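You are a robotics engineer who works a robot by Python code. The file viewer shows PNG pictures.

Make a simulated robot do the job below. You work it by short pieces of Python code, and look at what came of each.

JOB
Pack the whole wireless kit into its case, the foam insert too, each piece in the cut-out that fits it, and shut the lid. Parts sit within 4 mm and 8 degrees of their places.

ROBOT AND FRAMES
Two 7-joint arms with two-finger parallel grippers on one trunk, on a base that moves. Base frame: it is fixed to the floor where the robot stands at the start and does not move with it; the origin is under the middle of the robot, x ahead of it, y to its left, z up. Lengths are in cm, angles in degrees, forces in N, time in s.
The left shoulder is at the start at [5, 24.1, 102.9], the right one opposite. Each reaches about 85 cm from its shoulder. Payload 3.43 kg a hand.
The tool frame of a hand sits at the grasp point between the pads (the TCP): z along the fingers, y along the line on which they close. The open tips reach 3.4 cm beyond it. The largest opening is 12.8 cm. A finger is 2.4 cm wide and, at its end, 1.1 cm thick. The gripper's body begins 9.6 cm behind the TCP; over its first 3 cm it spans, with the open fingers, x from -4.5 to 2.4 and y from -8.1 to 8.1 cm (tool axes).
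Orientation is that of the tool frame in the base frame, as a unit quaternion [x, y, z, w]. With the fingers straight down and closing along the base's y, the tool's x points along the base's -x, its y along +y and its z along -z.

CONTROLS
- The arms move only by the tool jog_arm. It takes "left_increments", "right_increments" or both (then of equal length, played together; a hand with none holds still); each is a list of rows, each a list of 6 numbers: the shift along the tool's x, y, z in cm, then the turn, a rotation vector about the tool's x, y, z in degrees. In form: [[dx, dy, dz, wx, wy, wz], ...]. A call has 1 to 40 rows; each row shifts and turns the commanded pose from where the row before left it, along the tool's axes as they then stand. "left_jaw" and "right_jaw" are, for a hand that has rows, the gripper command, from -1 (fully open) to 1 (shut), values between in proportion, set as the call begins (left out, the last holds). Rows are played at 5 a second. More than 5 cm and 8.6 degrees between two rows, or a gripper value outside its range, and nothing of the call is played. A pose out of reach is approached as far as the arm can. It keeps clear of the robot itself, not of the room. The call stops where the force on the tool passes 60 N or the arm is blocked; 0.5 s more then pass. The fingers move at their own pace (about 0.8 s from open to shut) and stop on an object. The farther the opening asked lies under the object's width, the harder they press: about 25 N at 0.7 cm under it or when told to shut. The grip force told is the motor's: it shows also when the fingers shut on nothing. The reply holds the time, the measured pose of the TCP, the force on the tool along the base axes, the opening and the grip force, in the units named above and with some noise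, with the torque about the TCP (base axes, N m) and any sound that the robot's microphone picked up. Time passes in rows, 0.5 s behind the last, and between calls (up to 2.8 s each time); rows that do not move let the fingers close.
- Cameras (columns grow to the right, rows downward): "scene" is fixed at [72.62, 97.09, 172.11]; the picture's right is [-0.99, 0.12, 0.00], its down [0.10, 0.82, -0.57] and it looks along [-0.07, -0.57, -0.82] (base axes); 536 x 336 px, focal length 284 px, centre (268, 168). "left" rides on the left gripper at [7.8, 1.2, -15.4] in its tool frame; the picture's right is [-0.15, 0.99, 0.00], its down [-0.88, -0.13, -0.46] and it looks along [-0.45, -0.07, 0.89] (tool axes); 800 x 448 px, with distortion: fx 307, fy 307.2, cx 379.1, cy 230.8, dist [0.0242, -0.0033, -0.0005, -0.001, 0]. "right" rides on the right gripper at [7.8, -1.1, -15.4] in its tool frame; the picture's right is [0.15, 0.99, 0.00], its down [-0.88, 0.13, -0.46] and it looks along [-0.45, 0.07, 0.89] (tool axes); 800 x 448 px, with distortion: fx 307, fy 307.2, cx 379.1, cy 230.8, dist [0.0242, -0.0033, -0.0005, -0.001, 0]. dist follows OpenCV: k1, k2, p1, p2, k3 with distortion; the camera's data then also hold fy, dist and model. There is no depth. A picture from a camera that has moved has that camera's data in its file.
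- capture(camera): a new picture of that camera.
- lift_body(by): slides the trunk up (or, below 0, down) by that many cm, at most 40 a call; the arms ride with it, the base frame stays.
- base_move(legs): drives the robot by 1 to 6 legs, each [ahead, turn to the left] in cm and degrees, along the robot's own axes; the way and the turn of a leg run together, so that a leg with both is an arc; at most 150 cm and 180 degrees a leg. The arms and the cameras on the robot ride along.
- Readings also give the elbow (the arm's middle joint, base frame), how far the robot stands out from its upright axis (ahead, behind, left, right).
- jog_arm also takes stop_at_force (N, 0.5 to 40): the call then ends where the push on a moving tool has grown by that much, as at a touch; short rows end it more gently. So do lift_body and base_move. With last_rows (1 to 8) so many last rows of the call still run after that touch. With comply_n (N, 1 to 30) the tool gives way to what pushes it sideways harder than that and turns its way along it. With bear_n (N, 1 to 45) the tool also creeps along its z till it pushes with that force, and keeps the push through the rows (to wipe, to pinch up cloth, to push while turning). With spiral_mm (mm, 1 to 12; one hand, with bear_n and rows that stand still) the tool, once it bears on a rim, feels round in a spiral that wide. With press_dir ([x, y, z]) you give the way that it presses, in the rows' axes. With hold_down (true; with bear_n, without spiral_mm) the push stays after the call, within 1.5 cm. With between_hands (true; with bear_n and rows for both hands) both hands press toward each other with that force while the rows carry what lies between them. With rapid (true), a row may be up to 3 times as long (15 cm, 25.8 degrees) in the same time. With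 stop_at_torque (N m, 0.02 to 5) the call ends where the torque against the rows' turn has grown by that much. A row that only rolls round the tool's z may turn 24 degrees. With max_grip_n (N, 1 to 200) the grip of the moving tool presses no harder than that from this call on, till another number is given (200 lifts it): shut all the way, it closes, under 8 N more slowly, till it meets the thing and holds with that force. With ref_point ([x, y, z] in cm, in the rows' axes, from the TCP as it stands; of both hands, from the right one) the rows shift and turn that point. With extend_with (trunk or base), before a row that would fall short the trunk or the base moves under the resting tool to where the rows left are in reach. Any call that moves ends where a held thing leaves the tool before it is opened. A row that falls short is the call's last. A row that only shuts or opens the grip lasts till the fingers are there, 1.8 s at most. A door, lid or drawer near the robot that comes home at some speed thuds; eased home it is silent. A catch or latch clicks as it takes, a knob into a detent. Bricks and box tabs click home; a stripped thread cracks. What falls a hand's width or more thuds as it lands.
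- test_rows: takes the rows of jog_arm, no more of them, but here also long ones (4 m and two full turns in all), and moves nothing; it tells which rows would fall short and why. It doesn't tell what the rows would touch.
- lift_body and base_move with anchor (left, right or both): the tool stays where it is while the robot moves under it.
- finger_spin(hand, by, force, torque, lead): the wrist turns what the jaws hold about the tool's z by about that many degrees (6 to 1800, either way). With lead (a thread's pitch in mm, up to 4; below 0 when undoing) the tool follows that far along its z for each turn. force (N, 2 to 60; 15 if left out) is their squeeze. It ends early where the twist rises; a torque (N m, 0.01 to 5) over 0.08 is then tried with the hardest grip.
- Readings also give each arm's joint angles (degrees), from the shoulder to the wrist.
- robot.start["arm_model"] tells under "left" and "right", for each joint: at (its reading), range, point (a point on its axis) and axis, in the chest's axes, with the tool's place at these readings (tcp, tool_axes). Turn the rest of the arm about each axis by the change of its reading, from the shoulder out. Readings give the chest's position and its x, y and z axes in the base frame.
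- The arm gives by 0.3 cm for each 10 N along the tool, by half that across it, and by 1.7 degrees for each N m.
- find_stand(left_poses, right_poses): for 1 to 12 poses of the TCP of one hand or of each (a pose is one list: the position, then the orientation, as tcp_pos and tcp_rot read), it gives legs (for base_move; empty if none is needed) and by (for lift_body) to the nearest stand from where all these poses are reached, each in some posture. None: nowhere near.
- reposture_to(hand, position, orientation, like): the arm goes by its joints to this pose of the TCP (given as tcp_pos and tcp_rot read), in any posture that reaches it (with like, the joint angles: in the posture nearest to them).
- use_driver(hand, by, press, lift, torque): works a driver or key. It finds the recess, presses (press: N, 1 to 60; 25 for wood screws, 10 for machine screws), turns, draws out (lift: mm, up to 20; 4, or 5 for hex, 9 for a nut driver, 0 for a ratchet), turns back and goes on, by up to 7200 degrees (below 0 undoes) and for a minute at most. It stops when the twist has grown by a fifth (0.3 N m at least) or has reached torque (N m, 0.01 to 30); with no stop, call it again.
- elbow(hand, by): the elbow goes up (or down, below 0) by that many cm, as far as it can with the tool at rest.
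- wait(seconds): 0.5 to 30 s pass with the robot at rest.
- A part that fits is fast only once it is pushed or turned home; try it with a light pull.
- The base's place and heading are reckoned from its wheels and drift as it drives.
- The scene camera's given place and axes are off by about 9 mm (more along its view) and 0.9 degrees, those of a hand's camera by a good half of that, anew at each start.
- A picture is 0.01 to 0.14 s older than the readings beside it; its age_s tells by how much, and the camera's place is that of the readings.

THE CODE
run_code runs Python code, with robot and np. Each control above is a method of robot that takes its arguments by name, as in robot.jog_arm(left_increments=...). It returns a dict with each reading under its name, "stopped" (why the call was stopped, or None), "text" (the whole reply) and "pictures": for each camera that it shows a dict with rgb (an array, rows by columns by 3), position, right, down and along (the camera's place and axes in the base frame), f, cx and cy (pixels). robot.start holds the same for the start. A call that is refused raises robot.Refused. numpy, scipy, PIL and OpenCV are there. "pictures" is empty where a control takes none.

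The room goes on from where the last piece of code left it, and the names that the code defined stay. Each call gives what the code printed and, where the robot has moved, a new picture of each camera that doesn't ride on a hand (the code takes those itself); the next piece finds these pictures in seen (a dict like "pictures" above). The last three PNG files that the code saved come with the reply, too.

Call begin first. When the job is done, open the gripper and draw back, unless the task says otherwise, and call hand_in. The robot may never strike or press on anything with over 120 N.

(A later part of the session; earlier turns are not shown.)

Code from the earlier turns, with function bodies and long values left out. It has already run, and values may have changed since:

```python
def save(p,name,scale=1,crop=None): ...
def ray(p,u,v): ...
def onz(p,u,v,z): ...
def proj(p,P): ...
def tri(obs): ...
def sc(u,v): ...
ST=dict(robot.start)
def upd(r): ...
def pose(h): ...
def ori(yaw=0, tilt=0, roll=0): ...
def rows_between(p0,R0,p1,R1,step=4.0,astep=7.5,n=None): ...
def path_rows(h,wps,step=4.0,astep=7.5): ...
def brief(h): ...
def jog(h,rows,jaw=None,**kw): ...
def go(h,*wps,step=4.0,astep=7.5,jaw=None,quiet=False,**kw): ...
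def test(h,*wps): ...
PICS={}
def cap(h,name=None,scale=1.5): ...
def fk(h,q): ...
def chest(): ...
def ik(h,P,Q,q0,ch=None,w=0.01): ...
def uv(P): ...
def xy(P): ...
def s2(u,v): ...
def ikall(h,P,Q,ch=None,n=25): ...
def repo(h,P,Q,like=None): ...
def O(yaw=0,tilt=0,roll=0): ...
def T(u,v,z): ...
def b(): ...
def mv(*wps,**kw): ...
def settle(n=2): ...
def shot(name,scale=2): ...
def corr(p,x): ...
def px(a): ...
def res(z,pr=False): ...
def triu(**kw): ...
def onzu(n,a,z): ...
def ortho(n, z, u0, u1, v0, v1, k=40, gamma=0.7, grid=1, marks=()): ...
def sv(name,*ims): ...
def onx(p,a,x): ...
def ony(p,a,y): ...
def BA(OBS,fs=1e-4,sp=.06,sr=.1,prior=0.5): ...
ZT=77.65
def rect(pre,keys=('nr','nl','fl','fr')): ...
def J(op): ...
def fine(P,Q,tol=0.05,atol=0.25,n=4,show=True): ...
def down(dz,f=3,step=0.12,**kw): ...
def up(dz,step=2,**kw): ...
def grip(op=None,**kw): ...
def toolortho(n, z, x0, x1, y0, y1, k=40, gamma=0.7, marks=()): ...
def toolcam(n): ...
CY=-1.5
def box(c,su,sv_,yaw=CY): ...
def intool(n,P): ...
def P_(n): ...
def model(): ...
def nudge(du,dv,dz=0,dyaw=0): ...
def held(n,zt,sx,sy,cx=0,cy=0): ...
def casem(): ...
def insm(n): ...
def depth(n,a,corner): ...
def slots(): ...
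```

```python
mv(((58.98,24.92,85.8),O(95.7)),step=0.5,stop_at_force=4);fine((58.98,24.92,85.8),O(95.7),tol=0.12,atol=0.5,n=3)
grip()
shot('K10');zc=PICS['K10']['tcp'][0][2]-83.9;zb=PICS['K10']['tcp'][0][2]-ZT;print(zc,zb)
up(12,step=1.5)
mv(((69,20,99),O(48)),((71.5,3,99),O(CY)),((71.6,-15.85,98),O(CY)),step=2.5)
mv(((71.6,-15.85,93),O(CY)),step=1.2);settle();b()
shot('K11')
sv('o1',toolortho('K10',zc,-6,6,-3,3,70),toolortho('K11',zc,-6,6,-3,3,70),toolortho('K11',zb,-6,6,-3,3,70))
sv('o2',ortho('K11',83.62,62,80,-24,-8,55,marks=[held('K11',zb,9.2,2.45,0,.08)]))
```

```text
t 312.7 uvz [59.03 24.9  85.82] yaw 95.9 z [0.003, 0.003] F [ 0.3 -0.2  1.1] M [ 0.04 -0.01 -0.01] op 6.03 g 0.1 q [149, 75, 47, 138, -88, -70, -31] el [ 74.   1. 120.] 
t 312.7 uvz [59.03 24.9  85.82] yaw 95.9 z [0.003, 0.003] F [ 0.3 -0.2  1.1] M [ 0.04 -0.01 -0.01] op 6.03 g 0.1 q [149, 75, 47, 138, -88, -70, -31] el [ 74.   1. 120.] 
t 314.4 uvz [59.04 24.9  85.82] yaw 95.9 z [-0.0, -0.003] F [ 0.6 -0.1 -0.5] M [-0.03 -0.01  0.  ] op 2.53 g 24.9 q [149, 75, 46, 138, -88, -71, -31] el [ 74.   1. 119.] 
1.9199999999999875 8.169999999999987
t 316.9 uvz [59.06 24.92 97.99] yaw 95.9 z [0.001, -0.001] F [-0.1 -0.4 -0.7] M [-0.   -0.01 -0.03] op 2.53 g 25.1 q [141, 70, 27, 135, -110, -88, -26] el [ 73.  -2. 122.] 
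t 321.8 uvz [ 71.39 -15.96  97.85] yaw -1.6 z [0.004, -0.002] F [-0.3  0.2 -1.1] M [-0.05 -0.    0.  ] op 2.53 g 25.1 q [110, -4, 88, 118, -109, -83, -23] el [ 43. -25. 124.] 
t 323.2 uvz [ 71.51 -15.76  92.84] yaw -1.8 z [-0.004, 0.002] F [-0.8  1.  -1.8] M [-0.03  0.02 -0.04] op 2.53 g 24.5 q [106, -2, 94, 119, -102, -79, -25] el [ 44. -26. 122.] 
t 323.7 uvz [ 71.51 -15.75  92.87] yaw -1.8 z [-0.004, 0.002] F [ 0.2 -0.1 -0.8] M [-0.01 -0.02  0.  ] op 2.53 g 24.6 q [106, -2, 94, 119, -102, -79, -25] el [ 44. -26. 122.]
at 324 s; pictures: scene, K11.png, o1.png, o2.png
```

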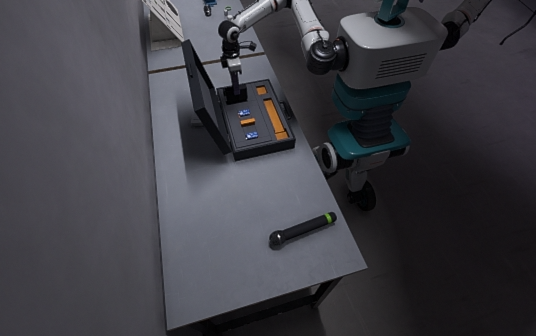

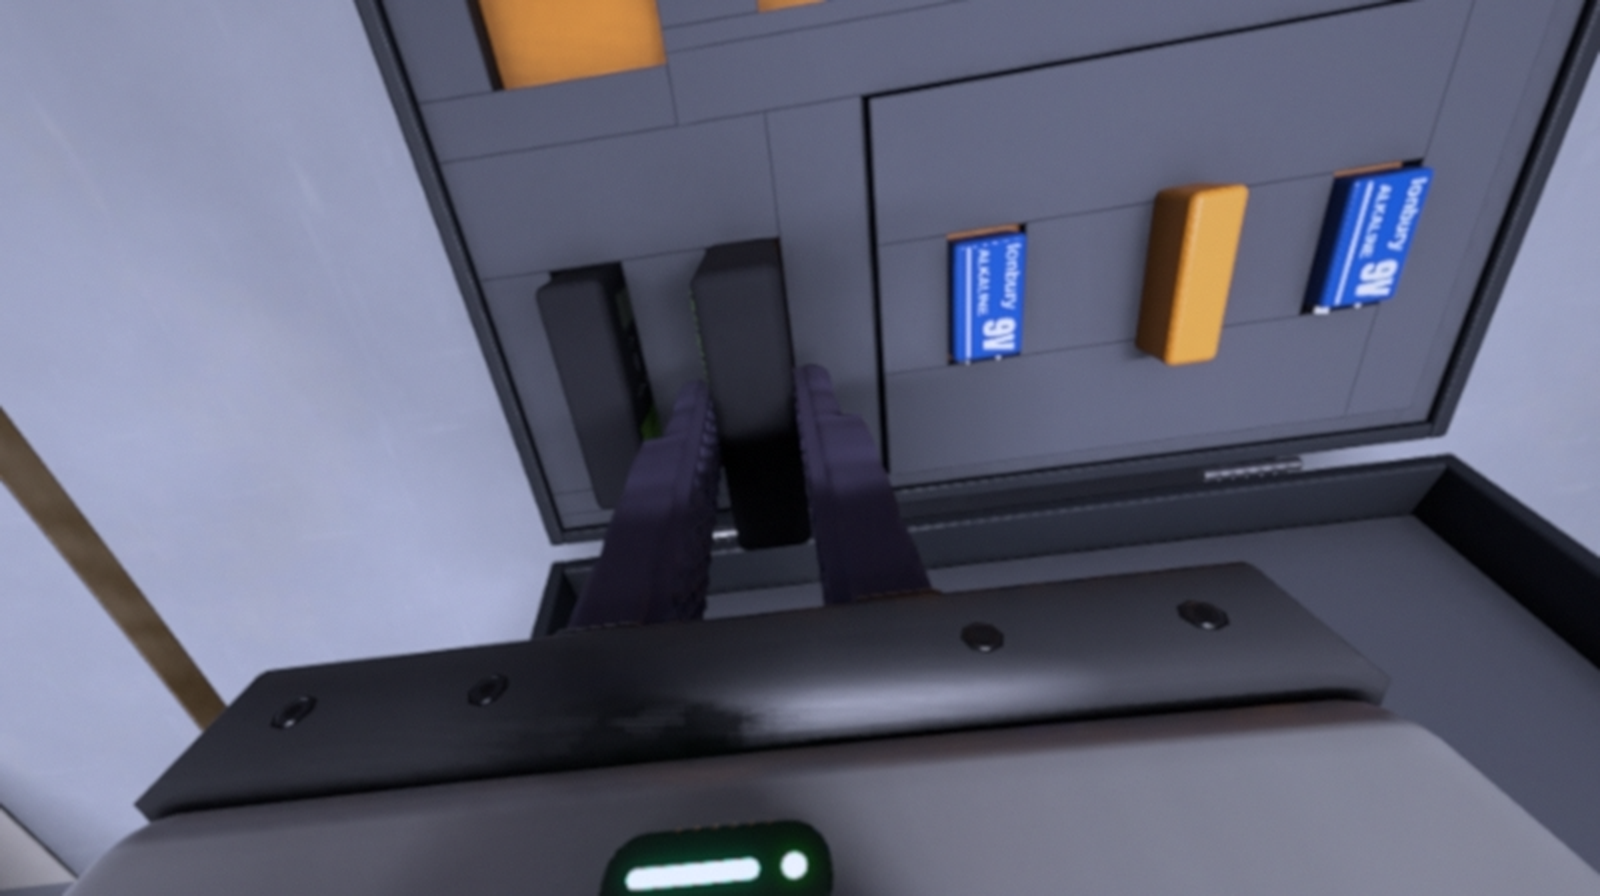

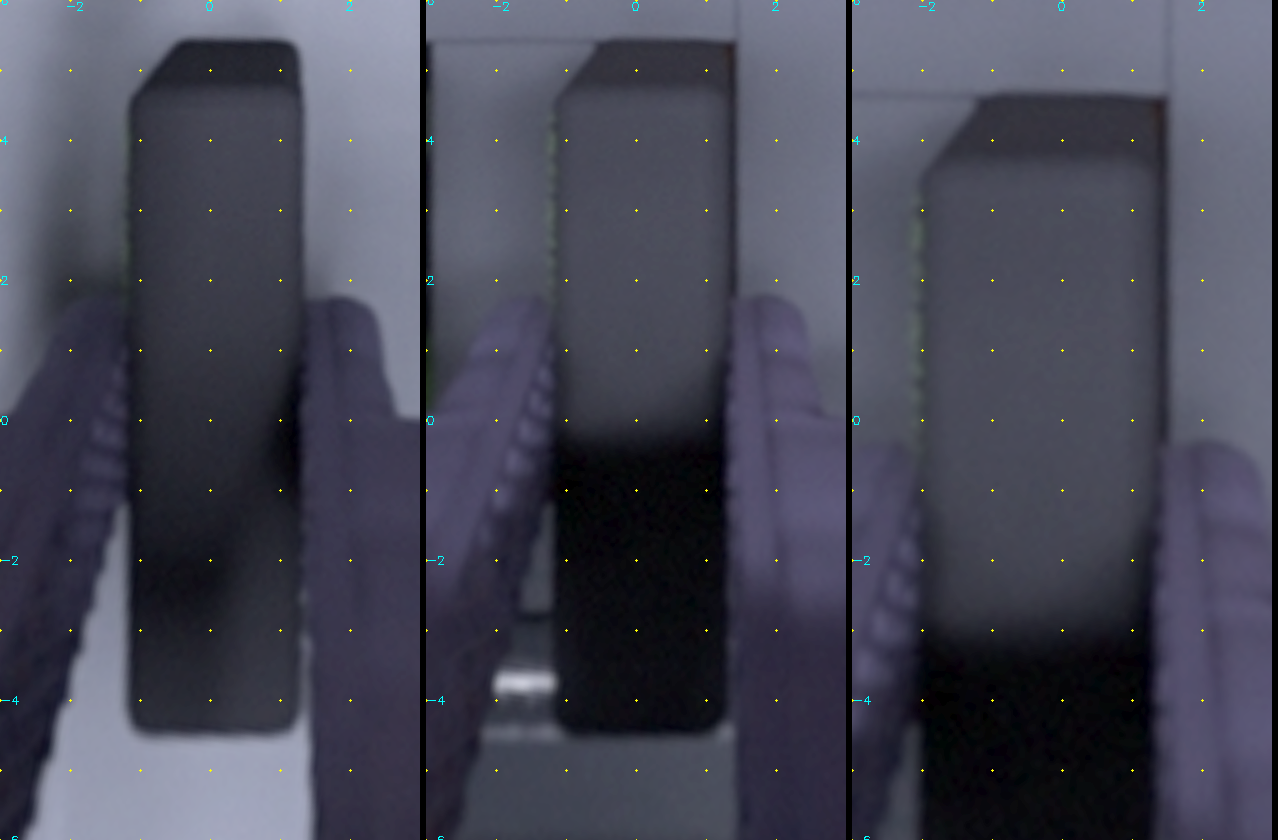

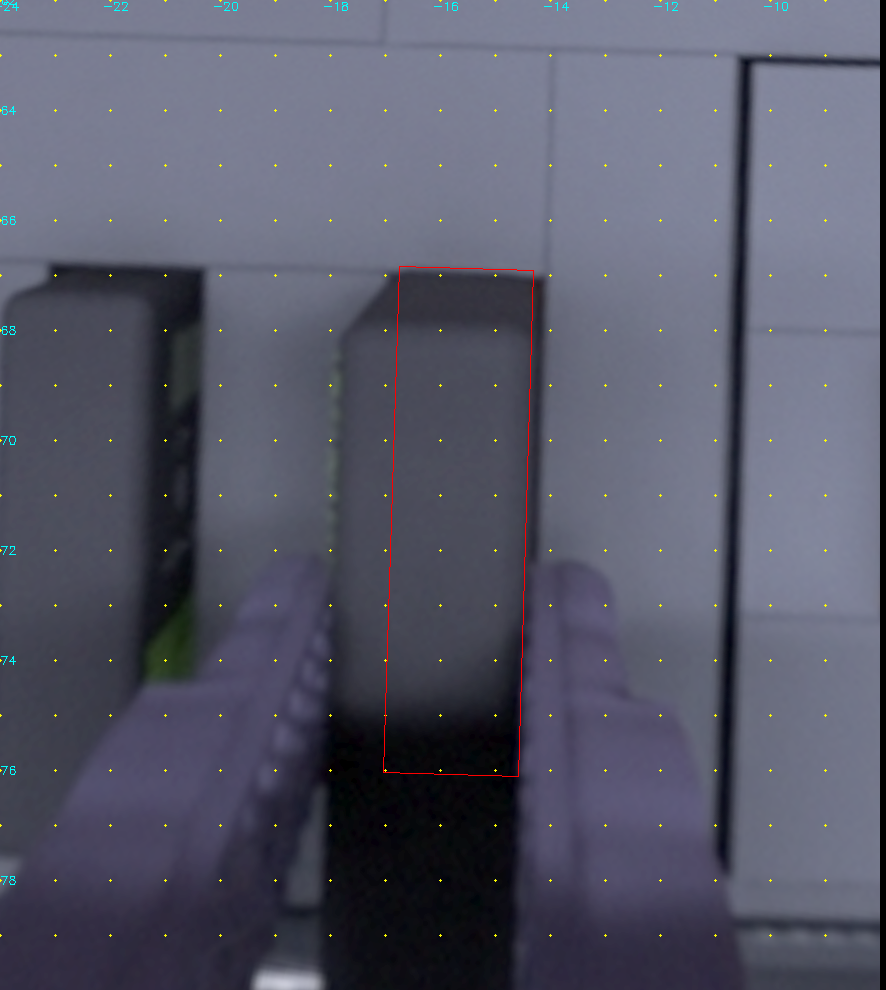

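```python
nudge(0.4,0.0,-0.55,0.2)
shot('K12')
sv('o2',ortho('K12',83.62,62,80,-24,-8,55,marks=[held('K12',zb,9.2,2.45,0.09,.08)]))
```

```text
t 324.8 uvz [ 72.02 -15.82  92.31] yaw -1.0 z [-0.004, -0.002] F [-0.5  0.6 -0.2] M [ 0.02 -0.02 -0.02] op 2.53 g 25.4 q [105, -1, 95, 118, -102, -79, -25] el [ 44. -26. 122.]
at 325 s; pictures: scene, K12.png, o2.png
```

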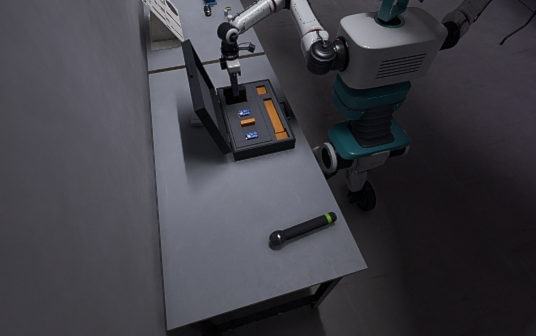

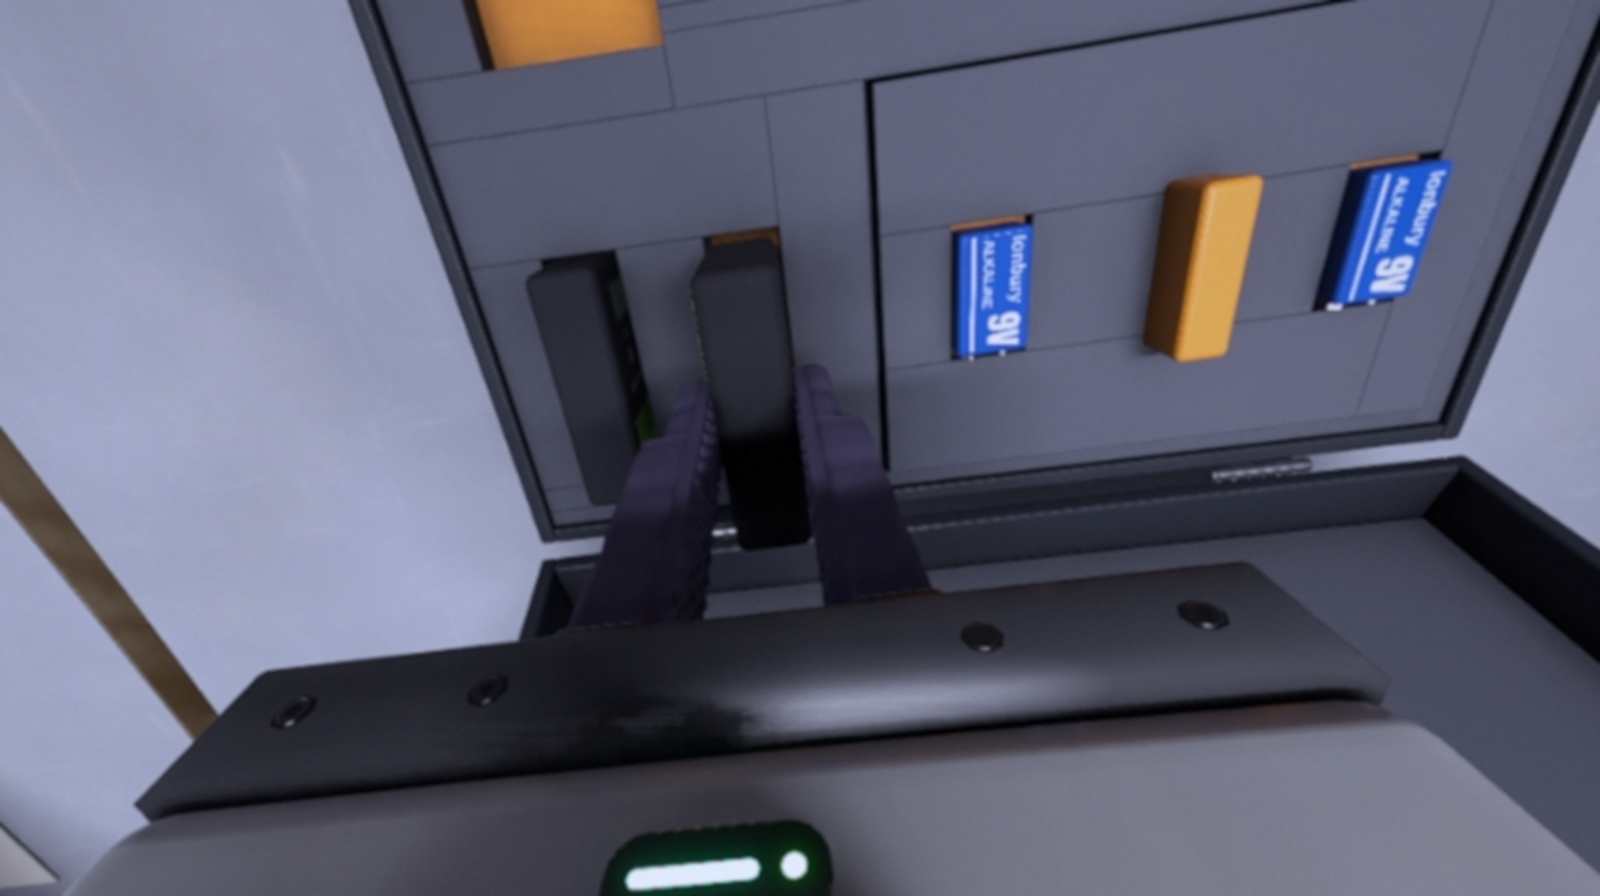

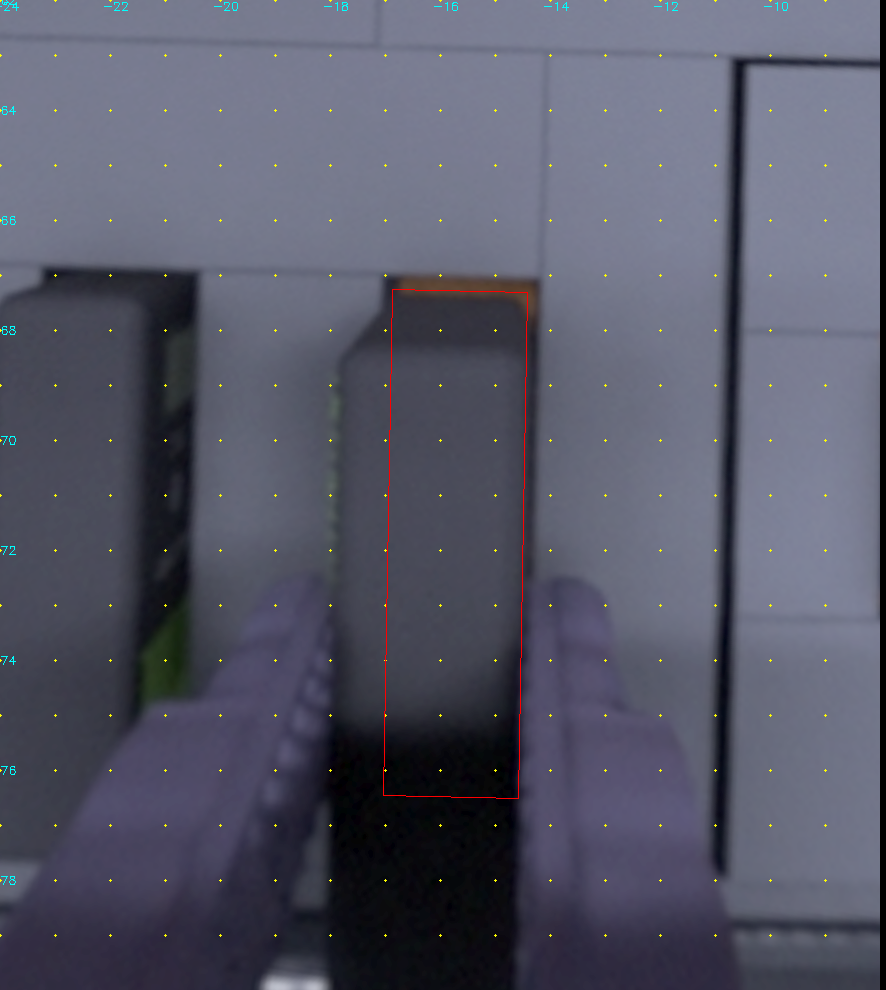

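```python
down(5.0,f=4,step=0.16)
shot('K13')
if ST['left_tcp_pos'][2]<88.15:
    grip(4.0);up(9,step=1.5)
    mv(((71,-17,98),O(0,-10)),step=3,jaw=-1);shot('K14')
    sv('o1',ortho('K14',86,62,80,-28,-10,50,marks=[box((71.75,-21.9),9.6,2.84),box((71.9,-15.75),9.6,2.84)]))
```

```text
STOPPED stopped in row 31 (left hand): the force on the tool changed by as much as was asked; the commanded pose now lies on the row's line, as far along as the tool got
t 331.9 uvz [ 71.99 -15.79  87.92] yaw -1.1 z [-0.002, -0.002] F [-0.6  0.8  0.4] M [ 0.01 -0.04  0.06] op 2.53 g 24.9 q [101, 0, 101, 119, -95, -76, -26] el [ 45. -26. 119.] stopped in row 31 (left hand): the force on the tool changed by as much as was asked; the commanded pose now lies on the row's line, as far along as the tool got
t 333.5 uvz [ 71.99 -15.79  87.92] yaw -1.1 z [-0.002, -0.002] F [-0.1 -0.5  0.6] M [-0.01 -0.01 -0.01] op 4.04 g 0.0 q [101, 0, 101, 119, -95, -76, -26] el [ 45. -26. 119.] 
t 335.2 uvz [ 71.99 -15.9   96.84] yaw -1.1 z [-0.002, -0.002] F [ 0.2 -0.1  0.3] M [-0.01 -0.04 -0.03] op 4.04 g 0.1 q [108, -3, 88, 117, -107, -84, -23] el [ 44. -25. 123.] 
t 336.7 uvz [ 70.95 -16.9   98.07] yaw -0.2 z [-0.181, 0.007] F [-0.3 -0.5  0.7] M [-0.02 -0.01 -0.01] op 12.01 g 0.1 q [111, 2, 90, 109, -113, -92, -18] el [ 46. -24. 125.]
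at 337 s; pictures: scene, K13.png, K14.png, o1.png
```

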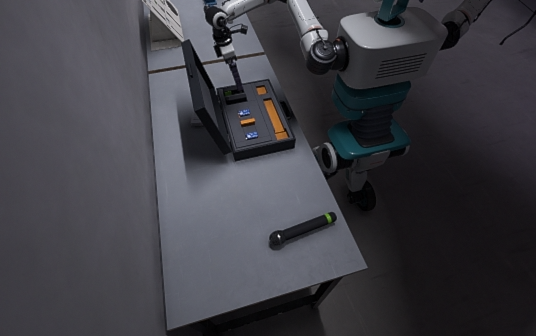

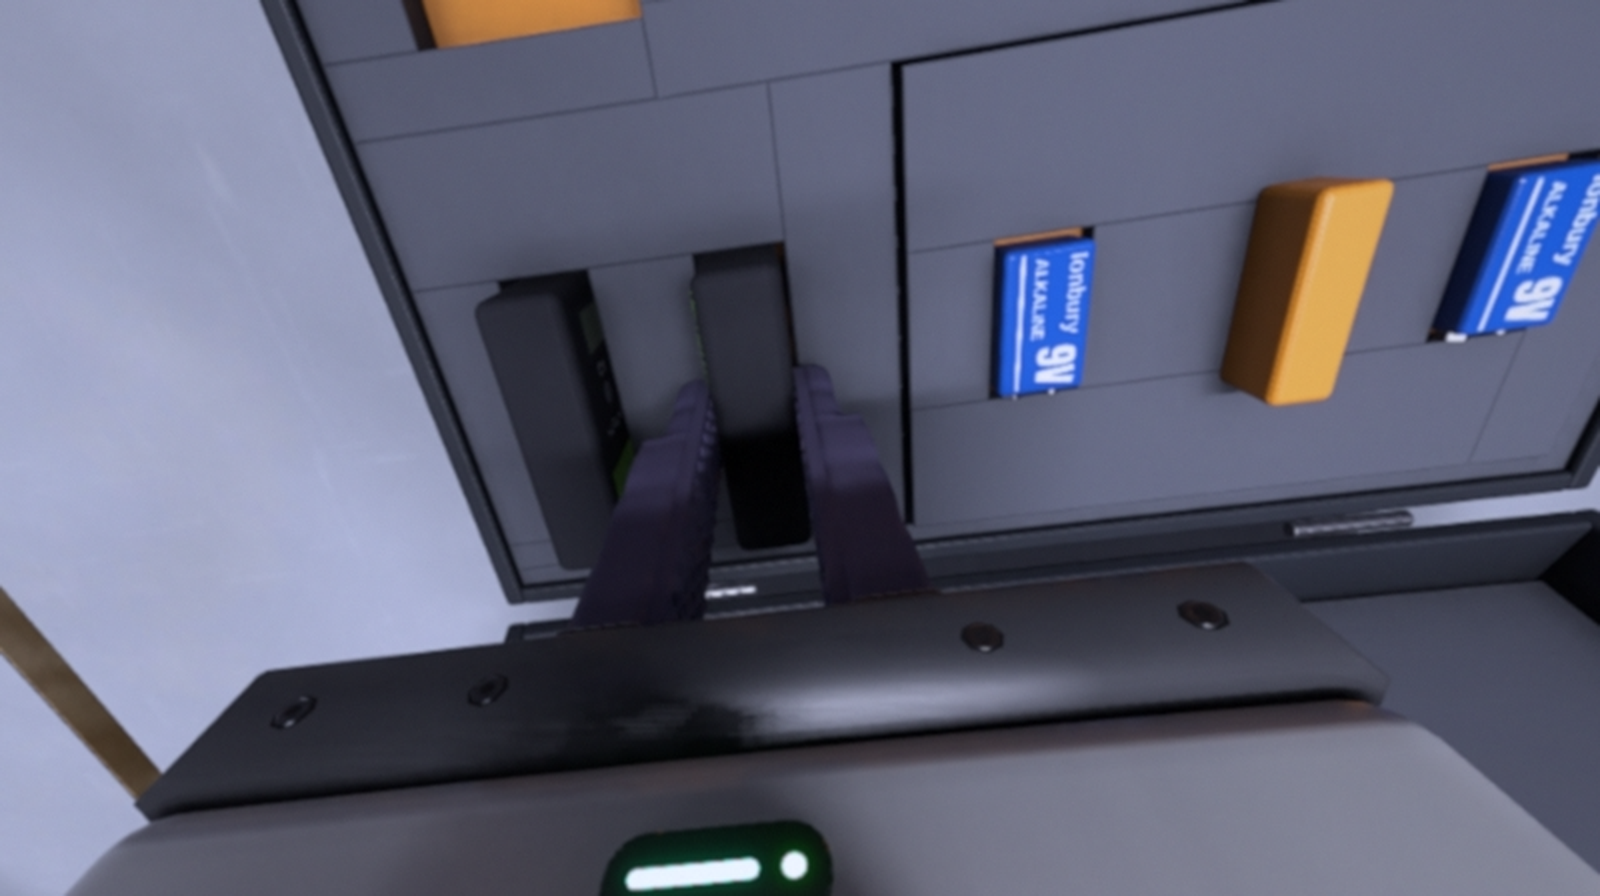

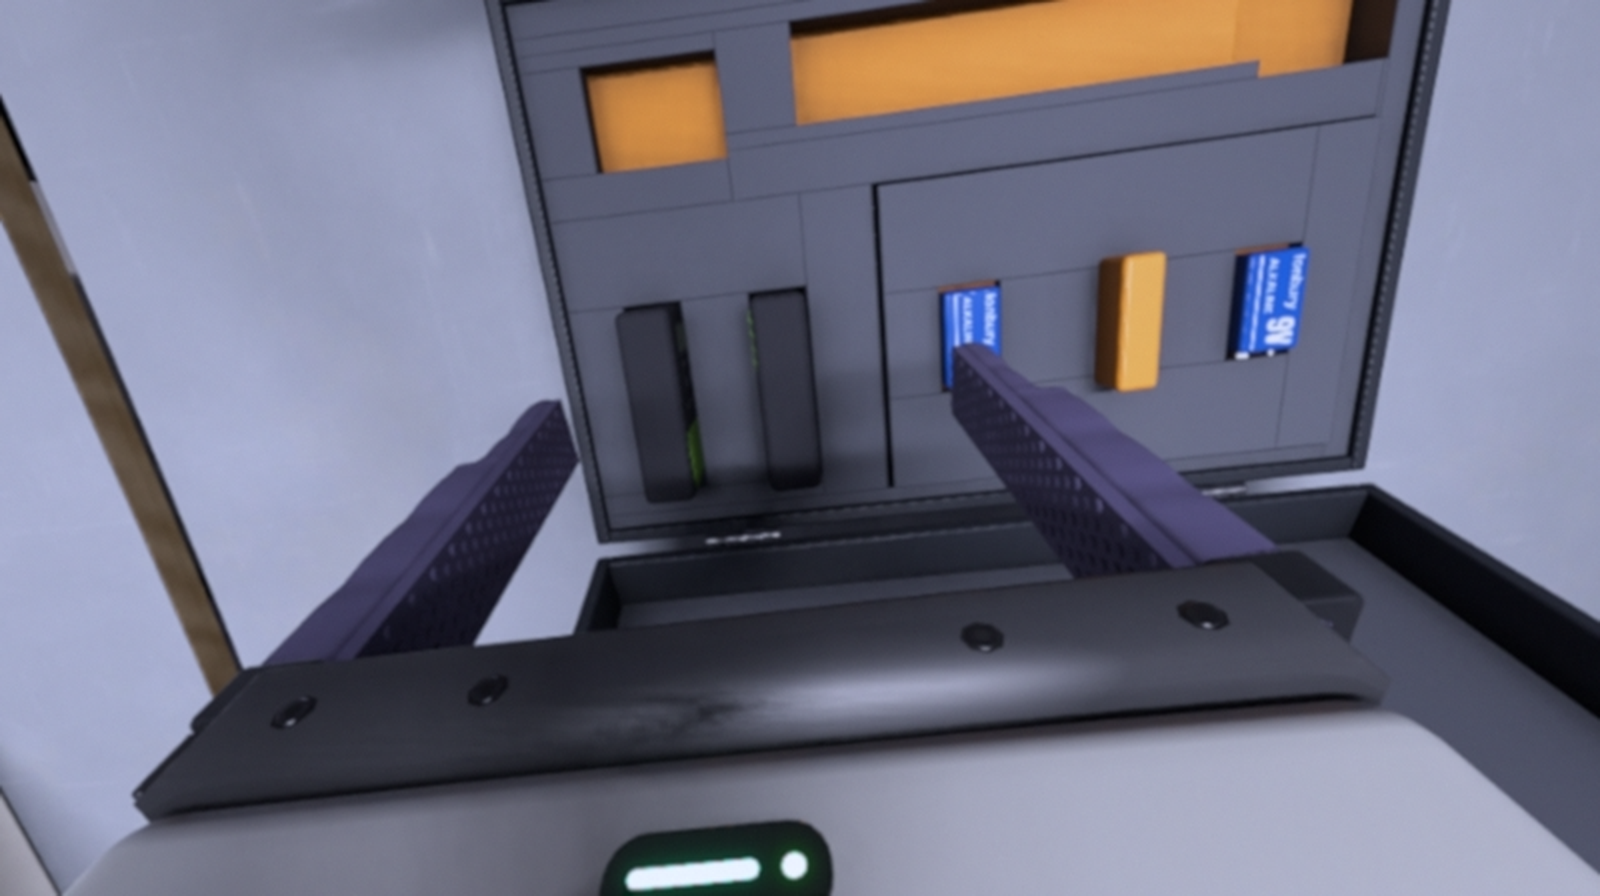

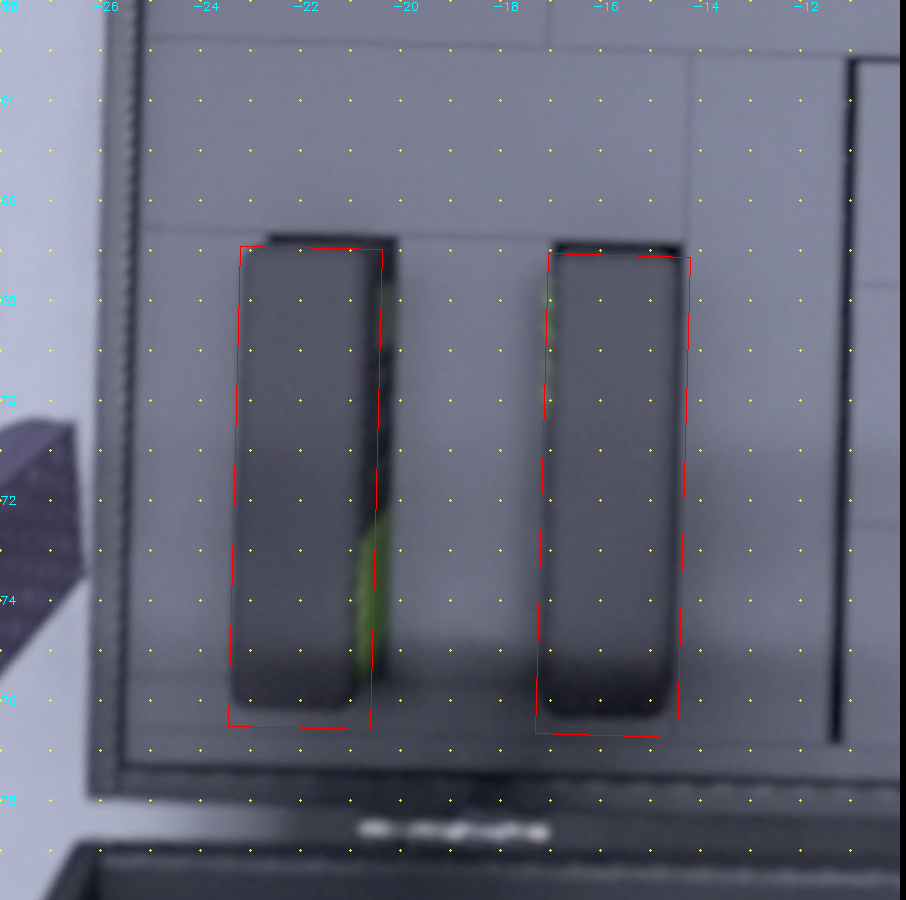

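```python
mv(((71,0,99),O(0)),step=3,jaw=J(8))
r=upd(robot.base_move(legs=[[-20,0]]));print(r['stopped'],ST['robot x, y, heading'],uv(ST['chest position']));b()
mv(((70,38,98),O(5)),((61,47.5,96),O(5)),step=3);settle()
shot('M1')
mv(((70,48.5,96),O(5,-5)),step=3);settle()
shot('M2')
sv('o1',ortho('M1',79.55,49,79,43,55,36),ortho('M2',80.05,49,79,43,55,36))
```

```text
t 338.9 uvz [71.01  0.03 98.99] yaw -0.3 z [-0.0, -0.004] F [ 0.   0.3 -0.1] M [ 0.01  0.01 -0.03] op 7.97 g 0.2 q [118, 12, 76, 131, -116, -78, -52] el [ 51. -22. 128.] 
None [15.61, 33.07, -82.6] [ 20.56  30.08 113.5 ]
t 340.8 uvz [71.48 20.09 99.  ] yaw -0.3 z [-0.0, -0.002] F [-0.1 -0.1  0.8] M [-0.01  0.02  0.  ] op 7.97 g 0.1 q [118, 12, 76, 131, -116, -78, -52] el [ 52.  -2. 128.] 
t 343.6 uvz [61.07 47.4  96.13] yaw 5.0 z [0.0, 0.004] F [-0.9  0.6  0.3] M [ 0.02 -0.01  0.01] op 7.97 g 0.0 q [158, 64, 22, 131, -110, -76, -112] el [ 73.  20. 126.] 
t 345.9 uvz [70.1  48.59 95.96] yaw 5.2 z [-0.086, -0.007] F [0.4 0.4 0.6] M [-0.03  0.02 -0.01] op 7.97 g 0.1 q [149, 67, 36, 112, -113, -80, -90] el [ 73.  19. 124.]
at 347 s; pictures: scene, M1.png, M2.png, o1.png
```

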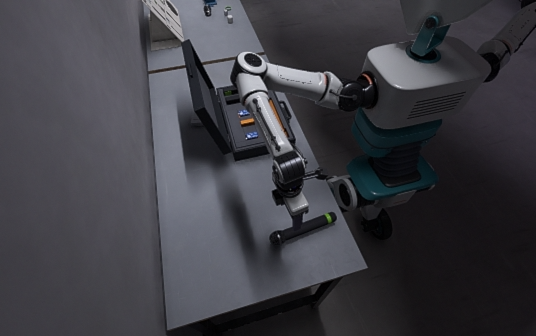

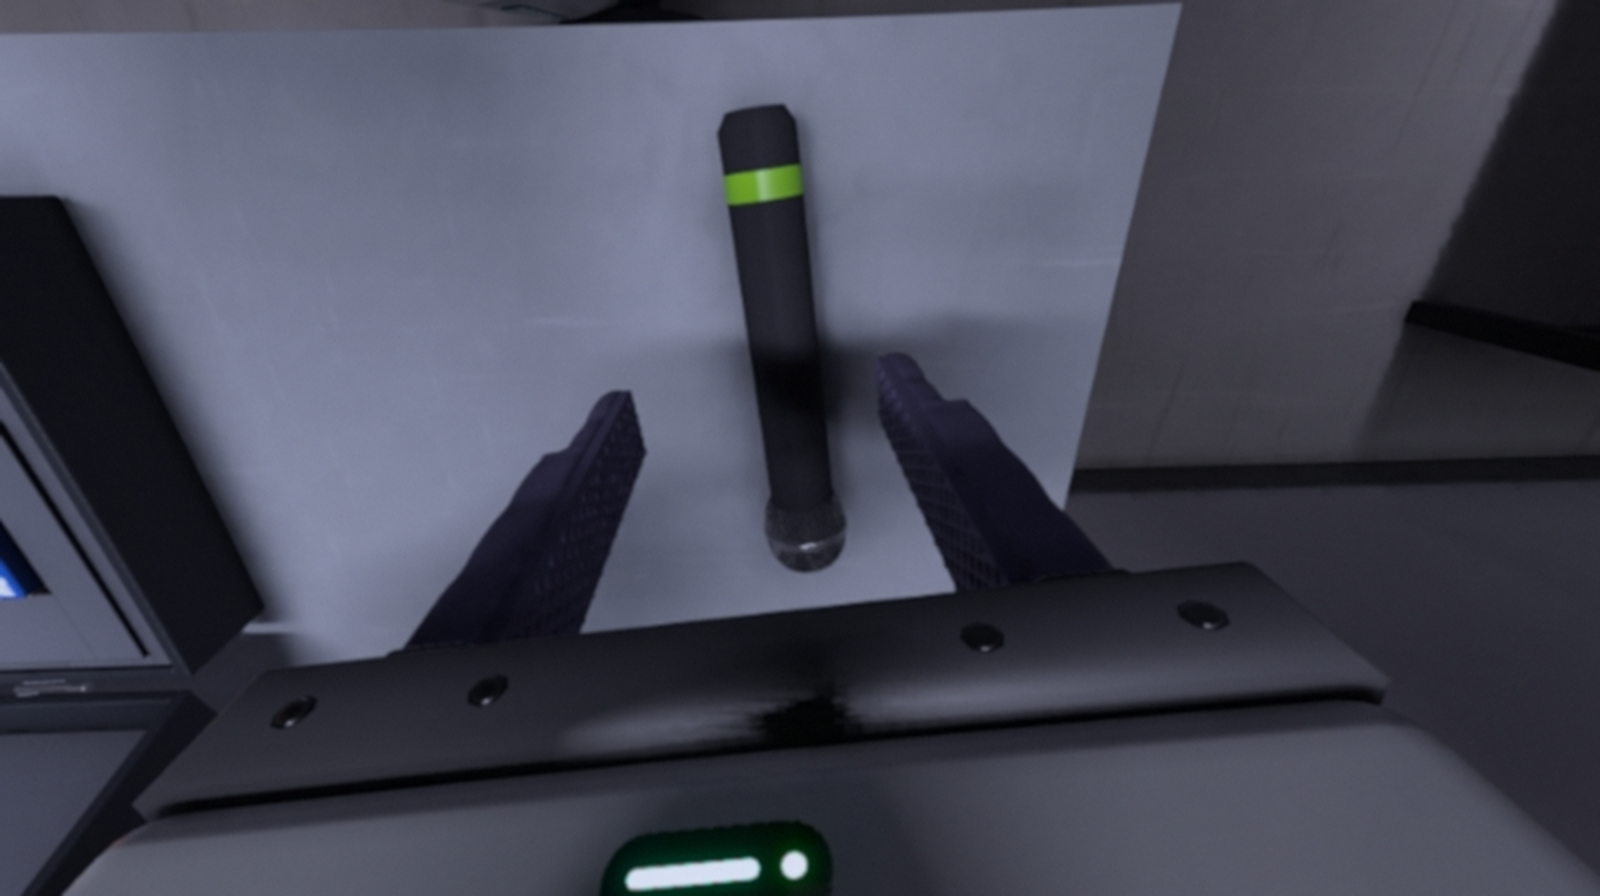

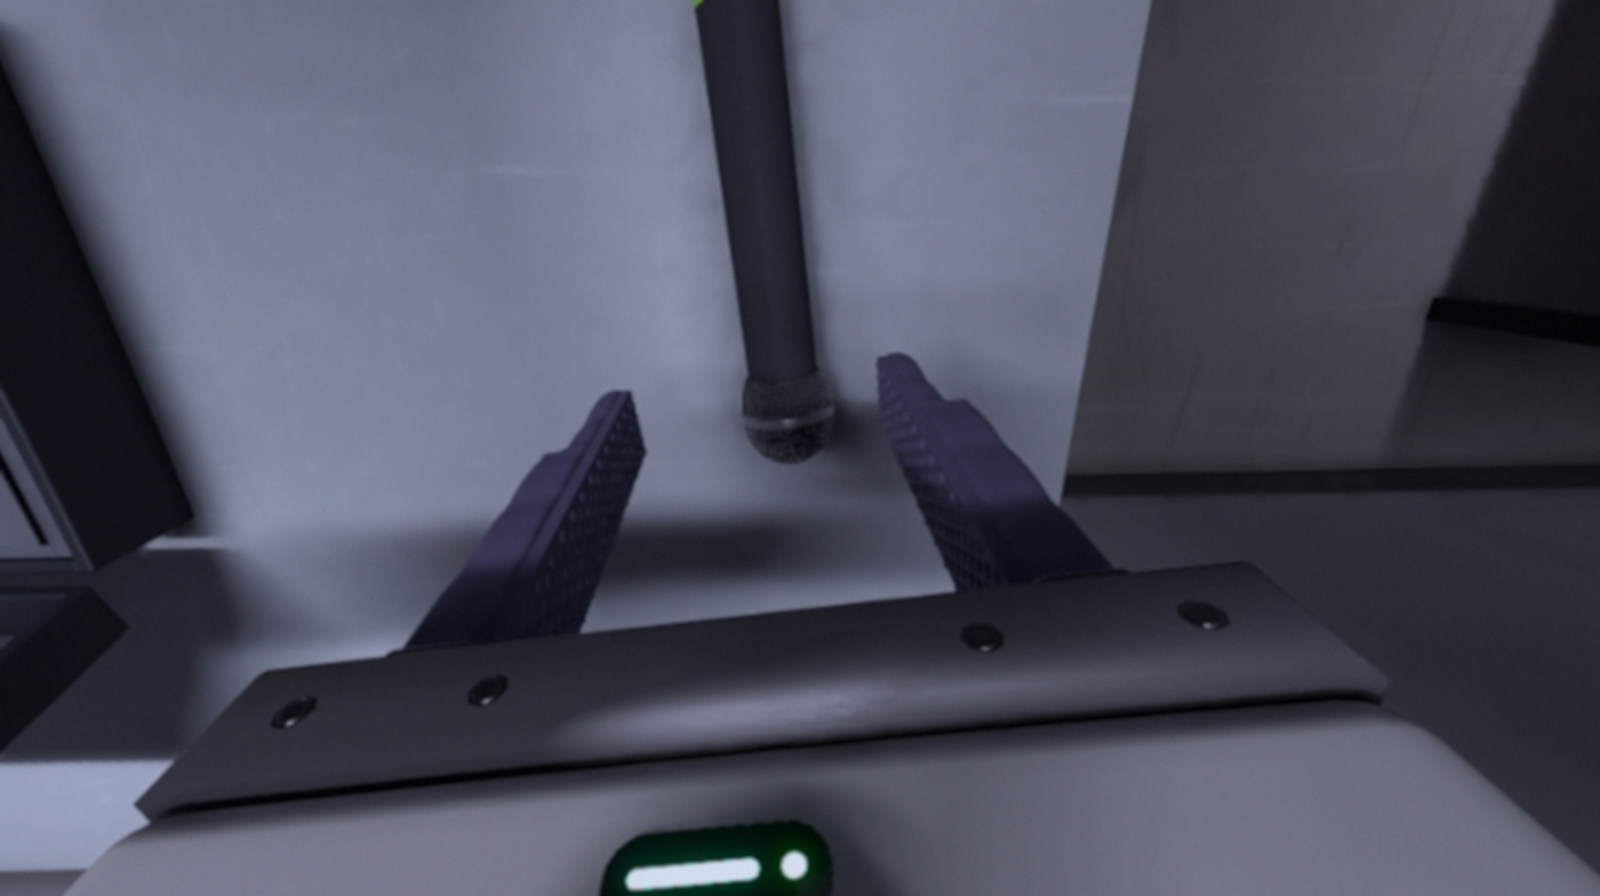

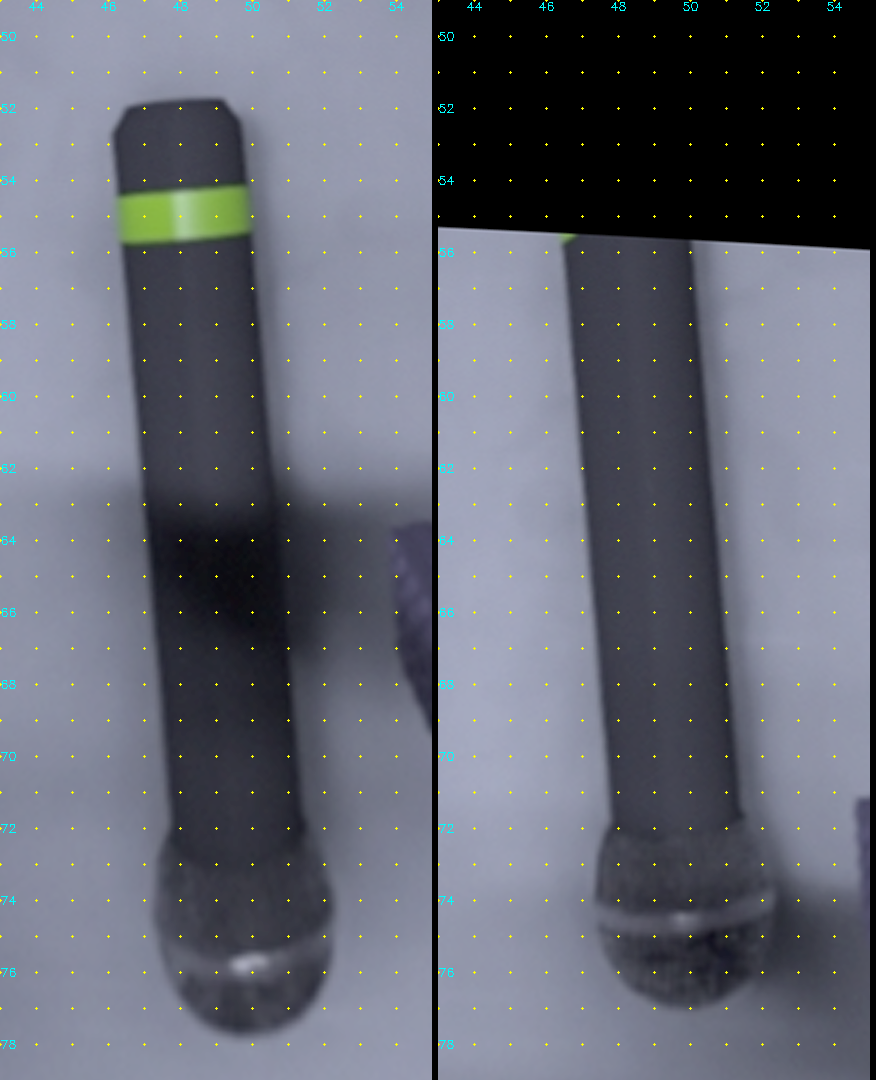

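```python
Qm=O(5,1.7)
mv(((64.54,48.95,88),Qm),step=2,jaw=J(7));settle()
shot('M3')
mv(((64.54,48.95,82.9),Qm),step=0.5,stop_at_force=4);fine((64.54,48.95,82.9),Qm,tol=0.12,atol=0.5,n=3)
grip()
shot('M4');zc=PICS['M4']['tcp'][0][2]-79.8;print(zc)
up(3,step=0.6);upd(robot.wait(seconds=1));b()
shot('M5')
sv('o1',toolortho('M4',zc,-10,12,-4,4,48),toolortho('M5',zc,-10,12,-4,4,48))
```

```text
t 348.4 uvz [64.53 48.92 87.97] yaw 4.5 z [0.024, -0.003] F [ 0.8 -0.7  0.5] M [-0.01  0.04 -0.02] op 6.98 g 0.1 q [150, 78, 41, 126, -91, -76, -112] el [ 75.  22. 119.] 
t 352.7 uvz [64.36 49.14 82.74] yaw 5.2 z [0.032, 0.003] F [-0.   0.6  0.3] M [0.01 0.01 0.02] op 6.98 g 0.1 q [152, 82, 47, 124, -83, -71, -114] el [ 76.  23. 117.] 
t 354.4 uvz [64.6  48.92 82.7 ] yaw 5.0 z [0.022, 0.005] F [ 0.6 -0.5 -0.8] M [ 0.03 -0.   -0.01] op 6.98 g 0.0 q [152, 82, 48, 124, -84, -70, -113] el [ 75.  23. 117.] 
t 356.2 uvz [64.57 48.89 82.71] yaw 5.0 z [0.022, 0.005] F [ 1.1 -0.8 -0.6] M [-0.04  0.11  0.09] op 3.63 g 24.8 q [152, 82, 48, 124, -84, -70, -113] el [ 75.  23. 117.] 
2.9099999999999966
t 358.0 uvz [64.76 49.02 85.85] yaw 5.0 z [0.022, 0.005] F [ 0.1  0.6 -2.6] M [0.01 0.05 0.  ] op 3.63 g 25.1 q [149, 79, 45, 125, -88, -74, -112] el [ 75.  22. 118.] 
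t 359.0 uvz [64.77 49.03 85.82] yaw 5.0 z [0.022, 0.005] F [-0.4 -0.8 -2.4] M [-0.03  0.02  0.01] op 3.63 g 24.9 q [149, 79, 45, 125, -88, -74, -112] el [ 75.  22. 118.]
at 360 s; pictures: scene, M4.png, M5.png, o1.png
```

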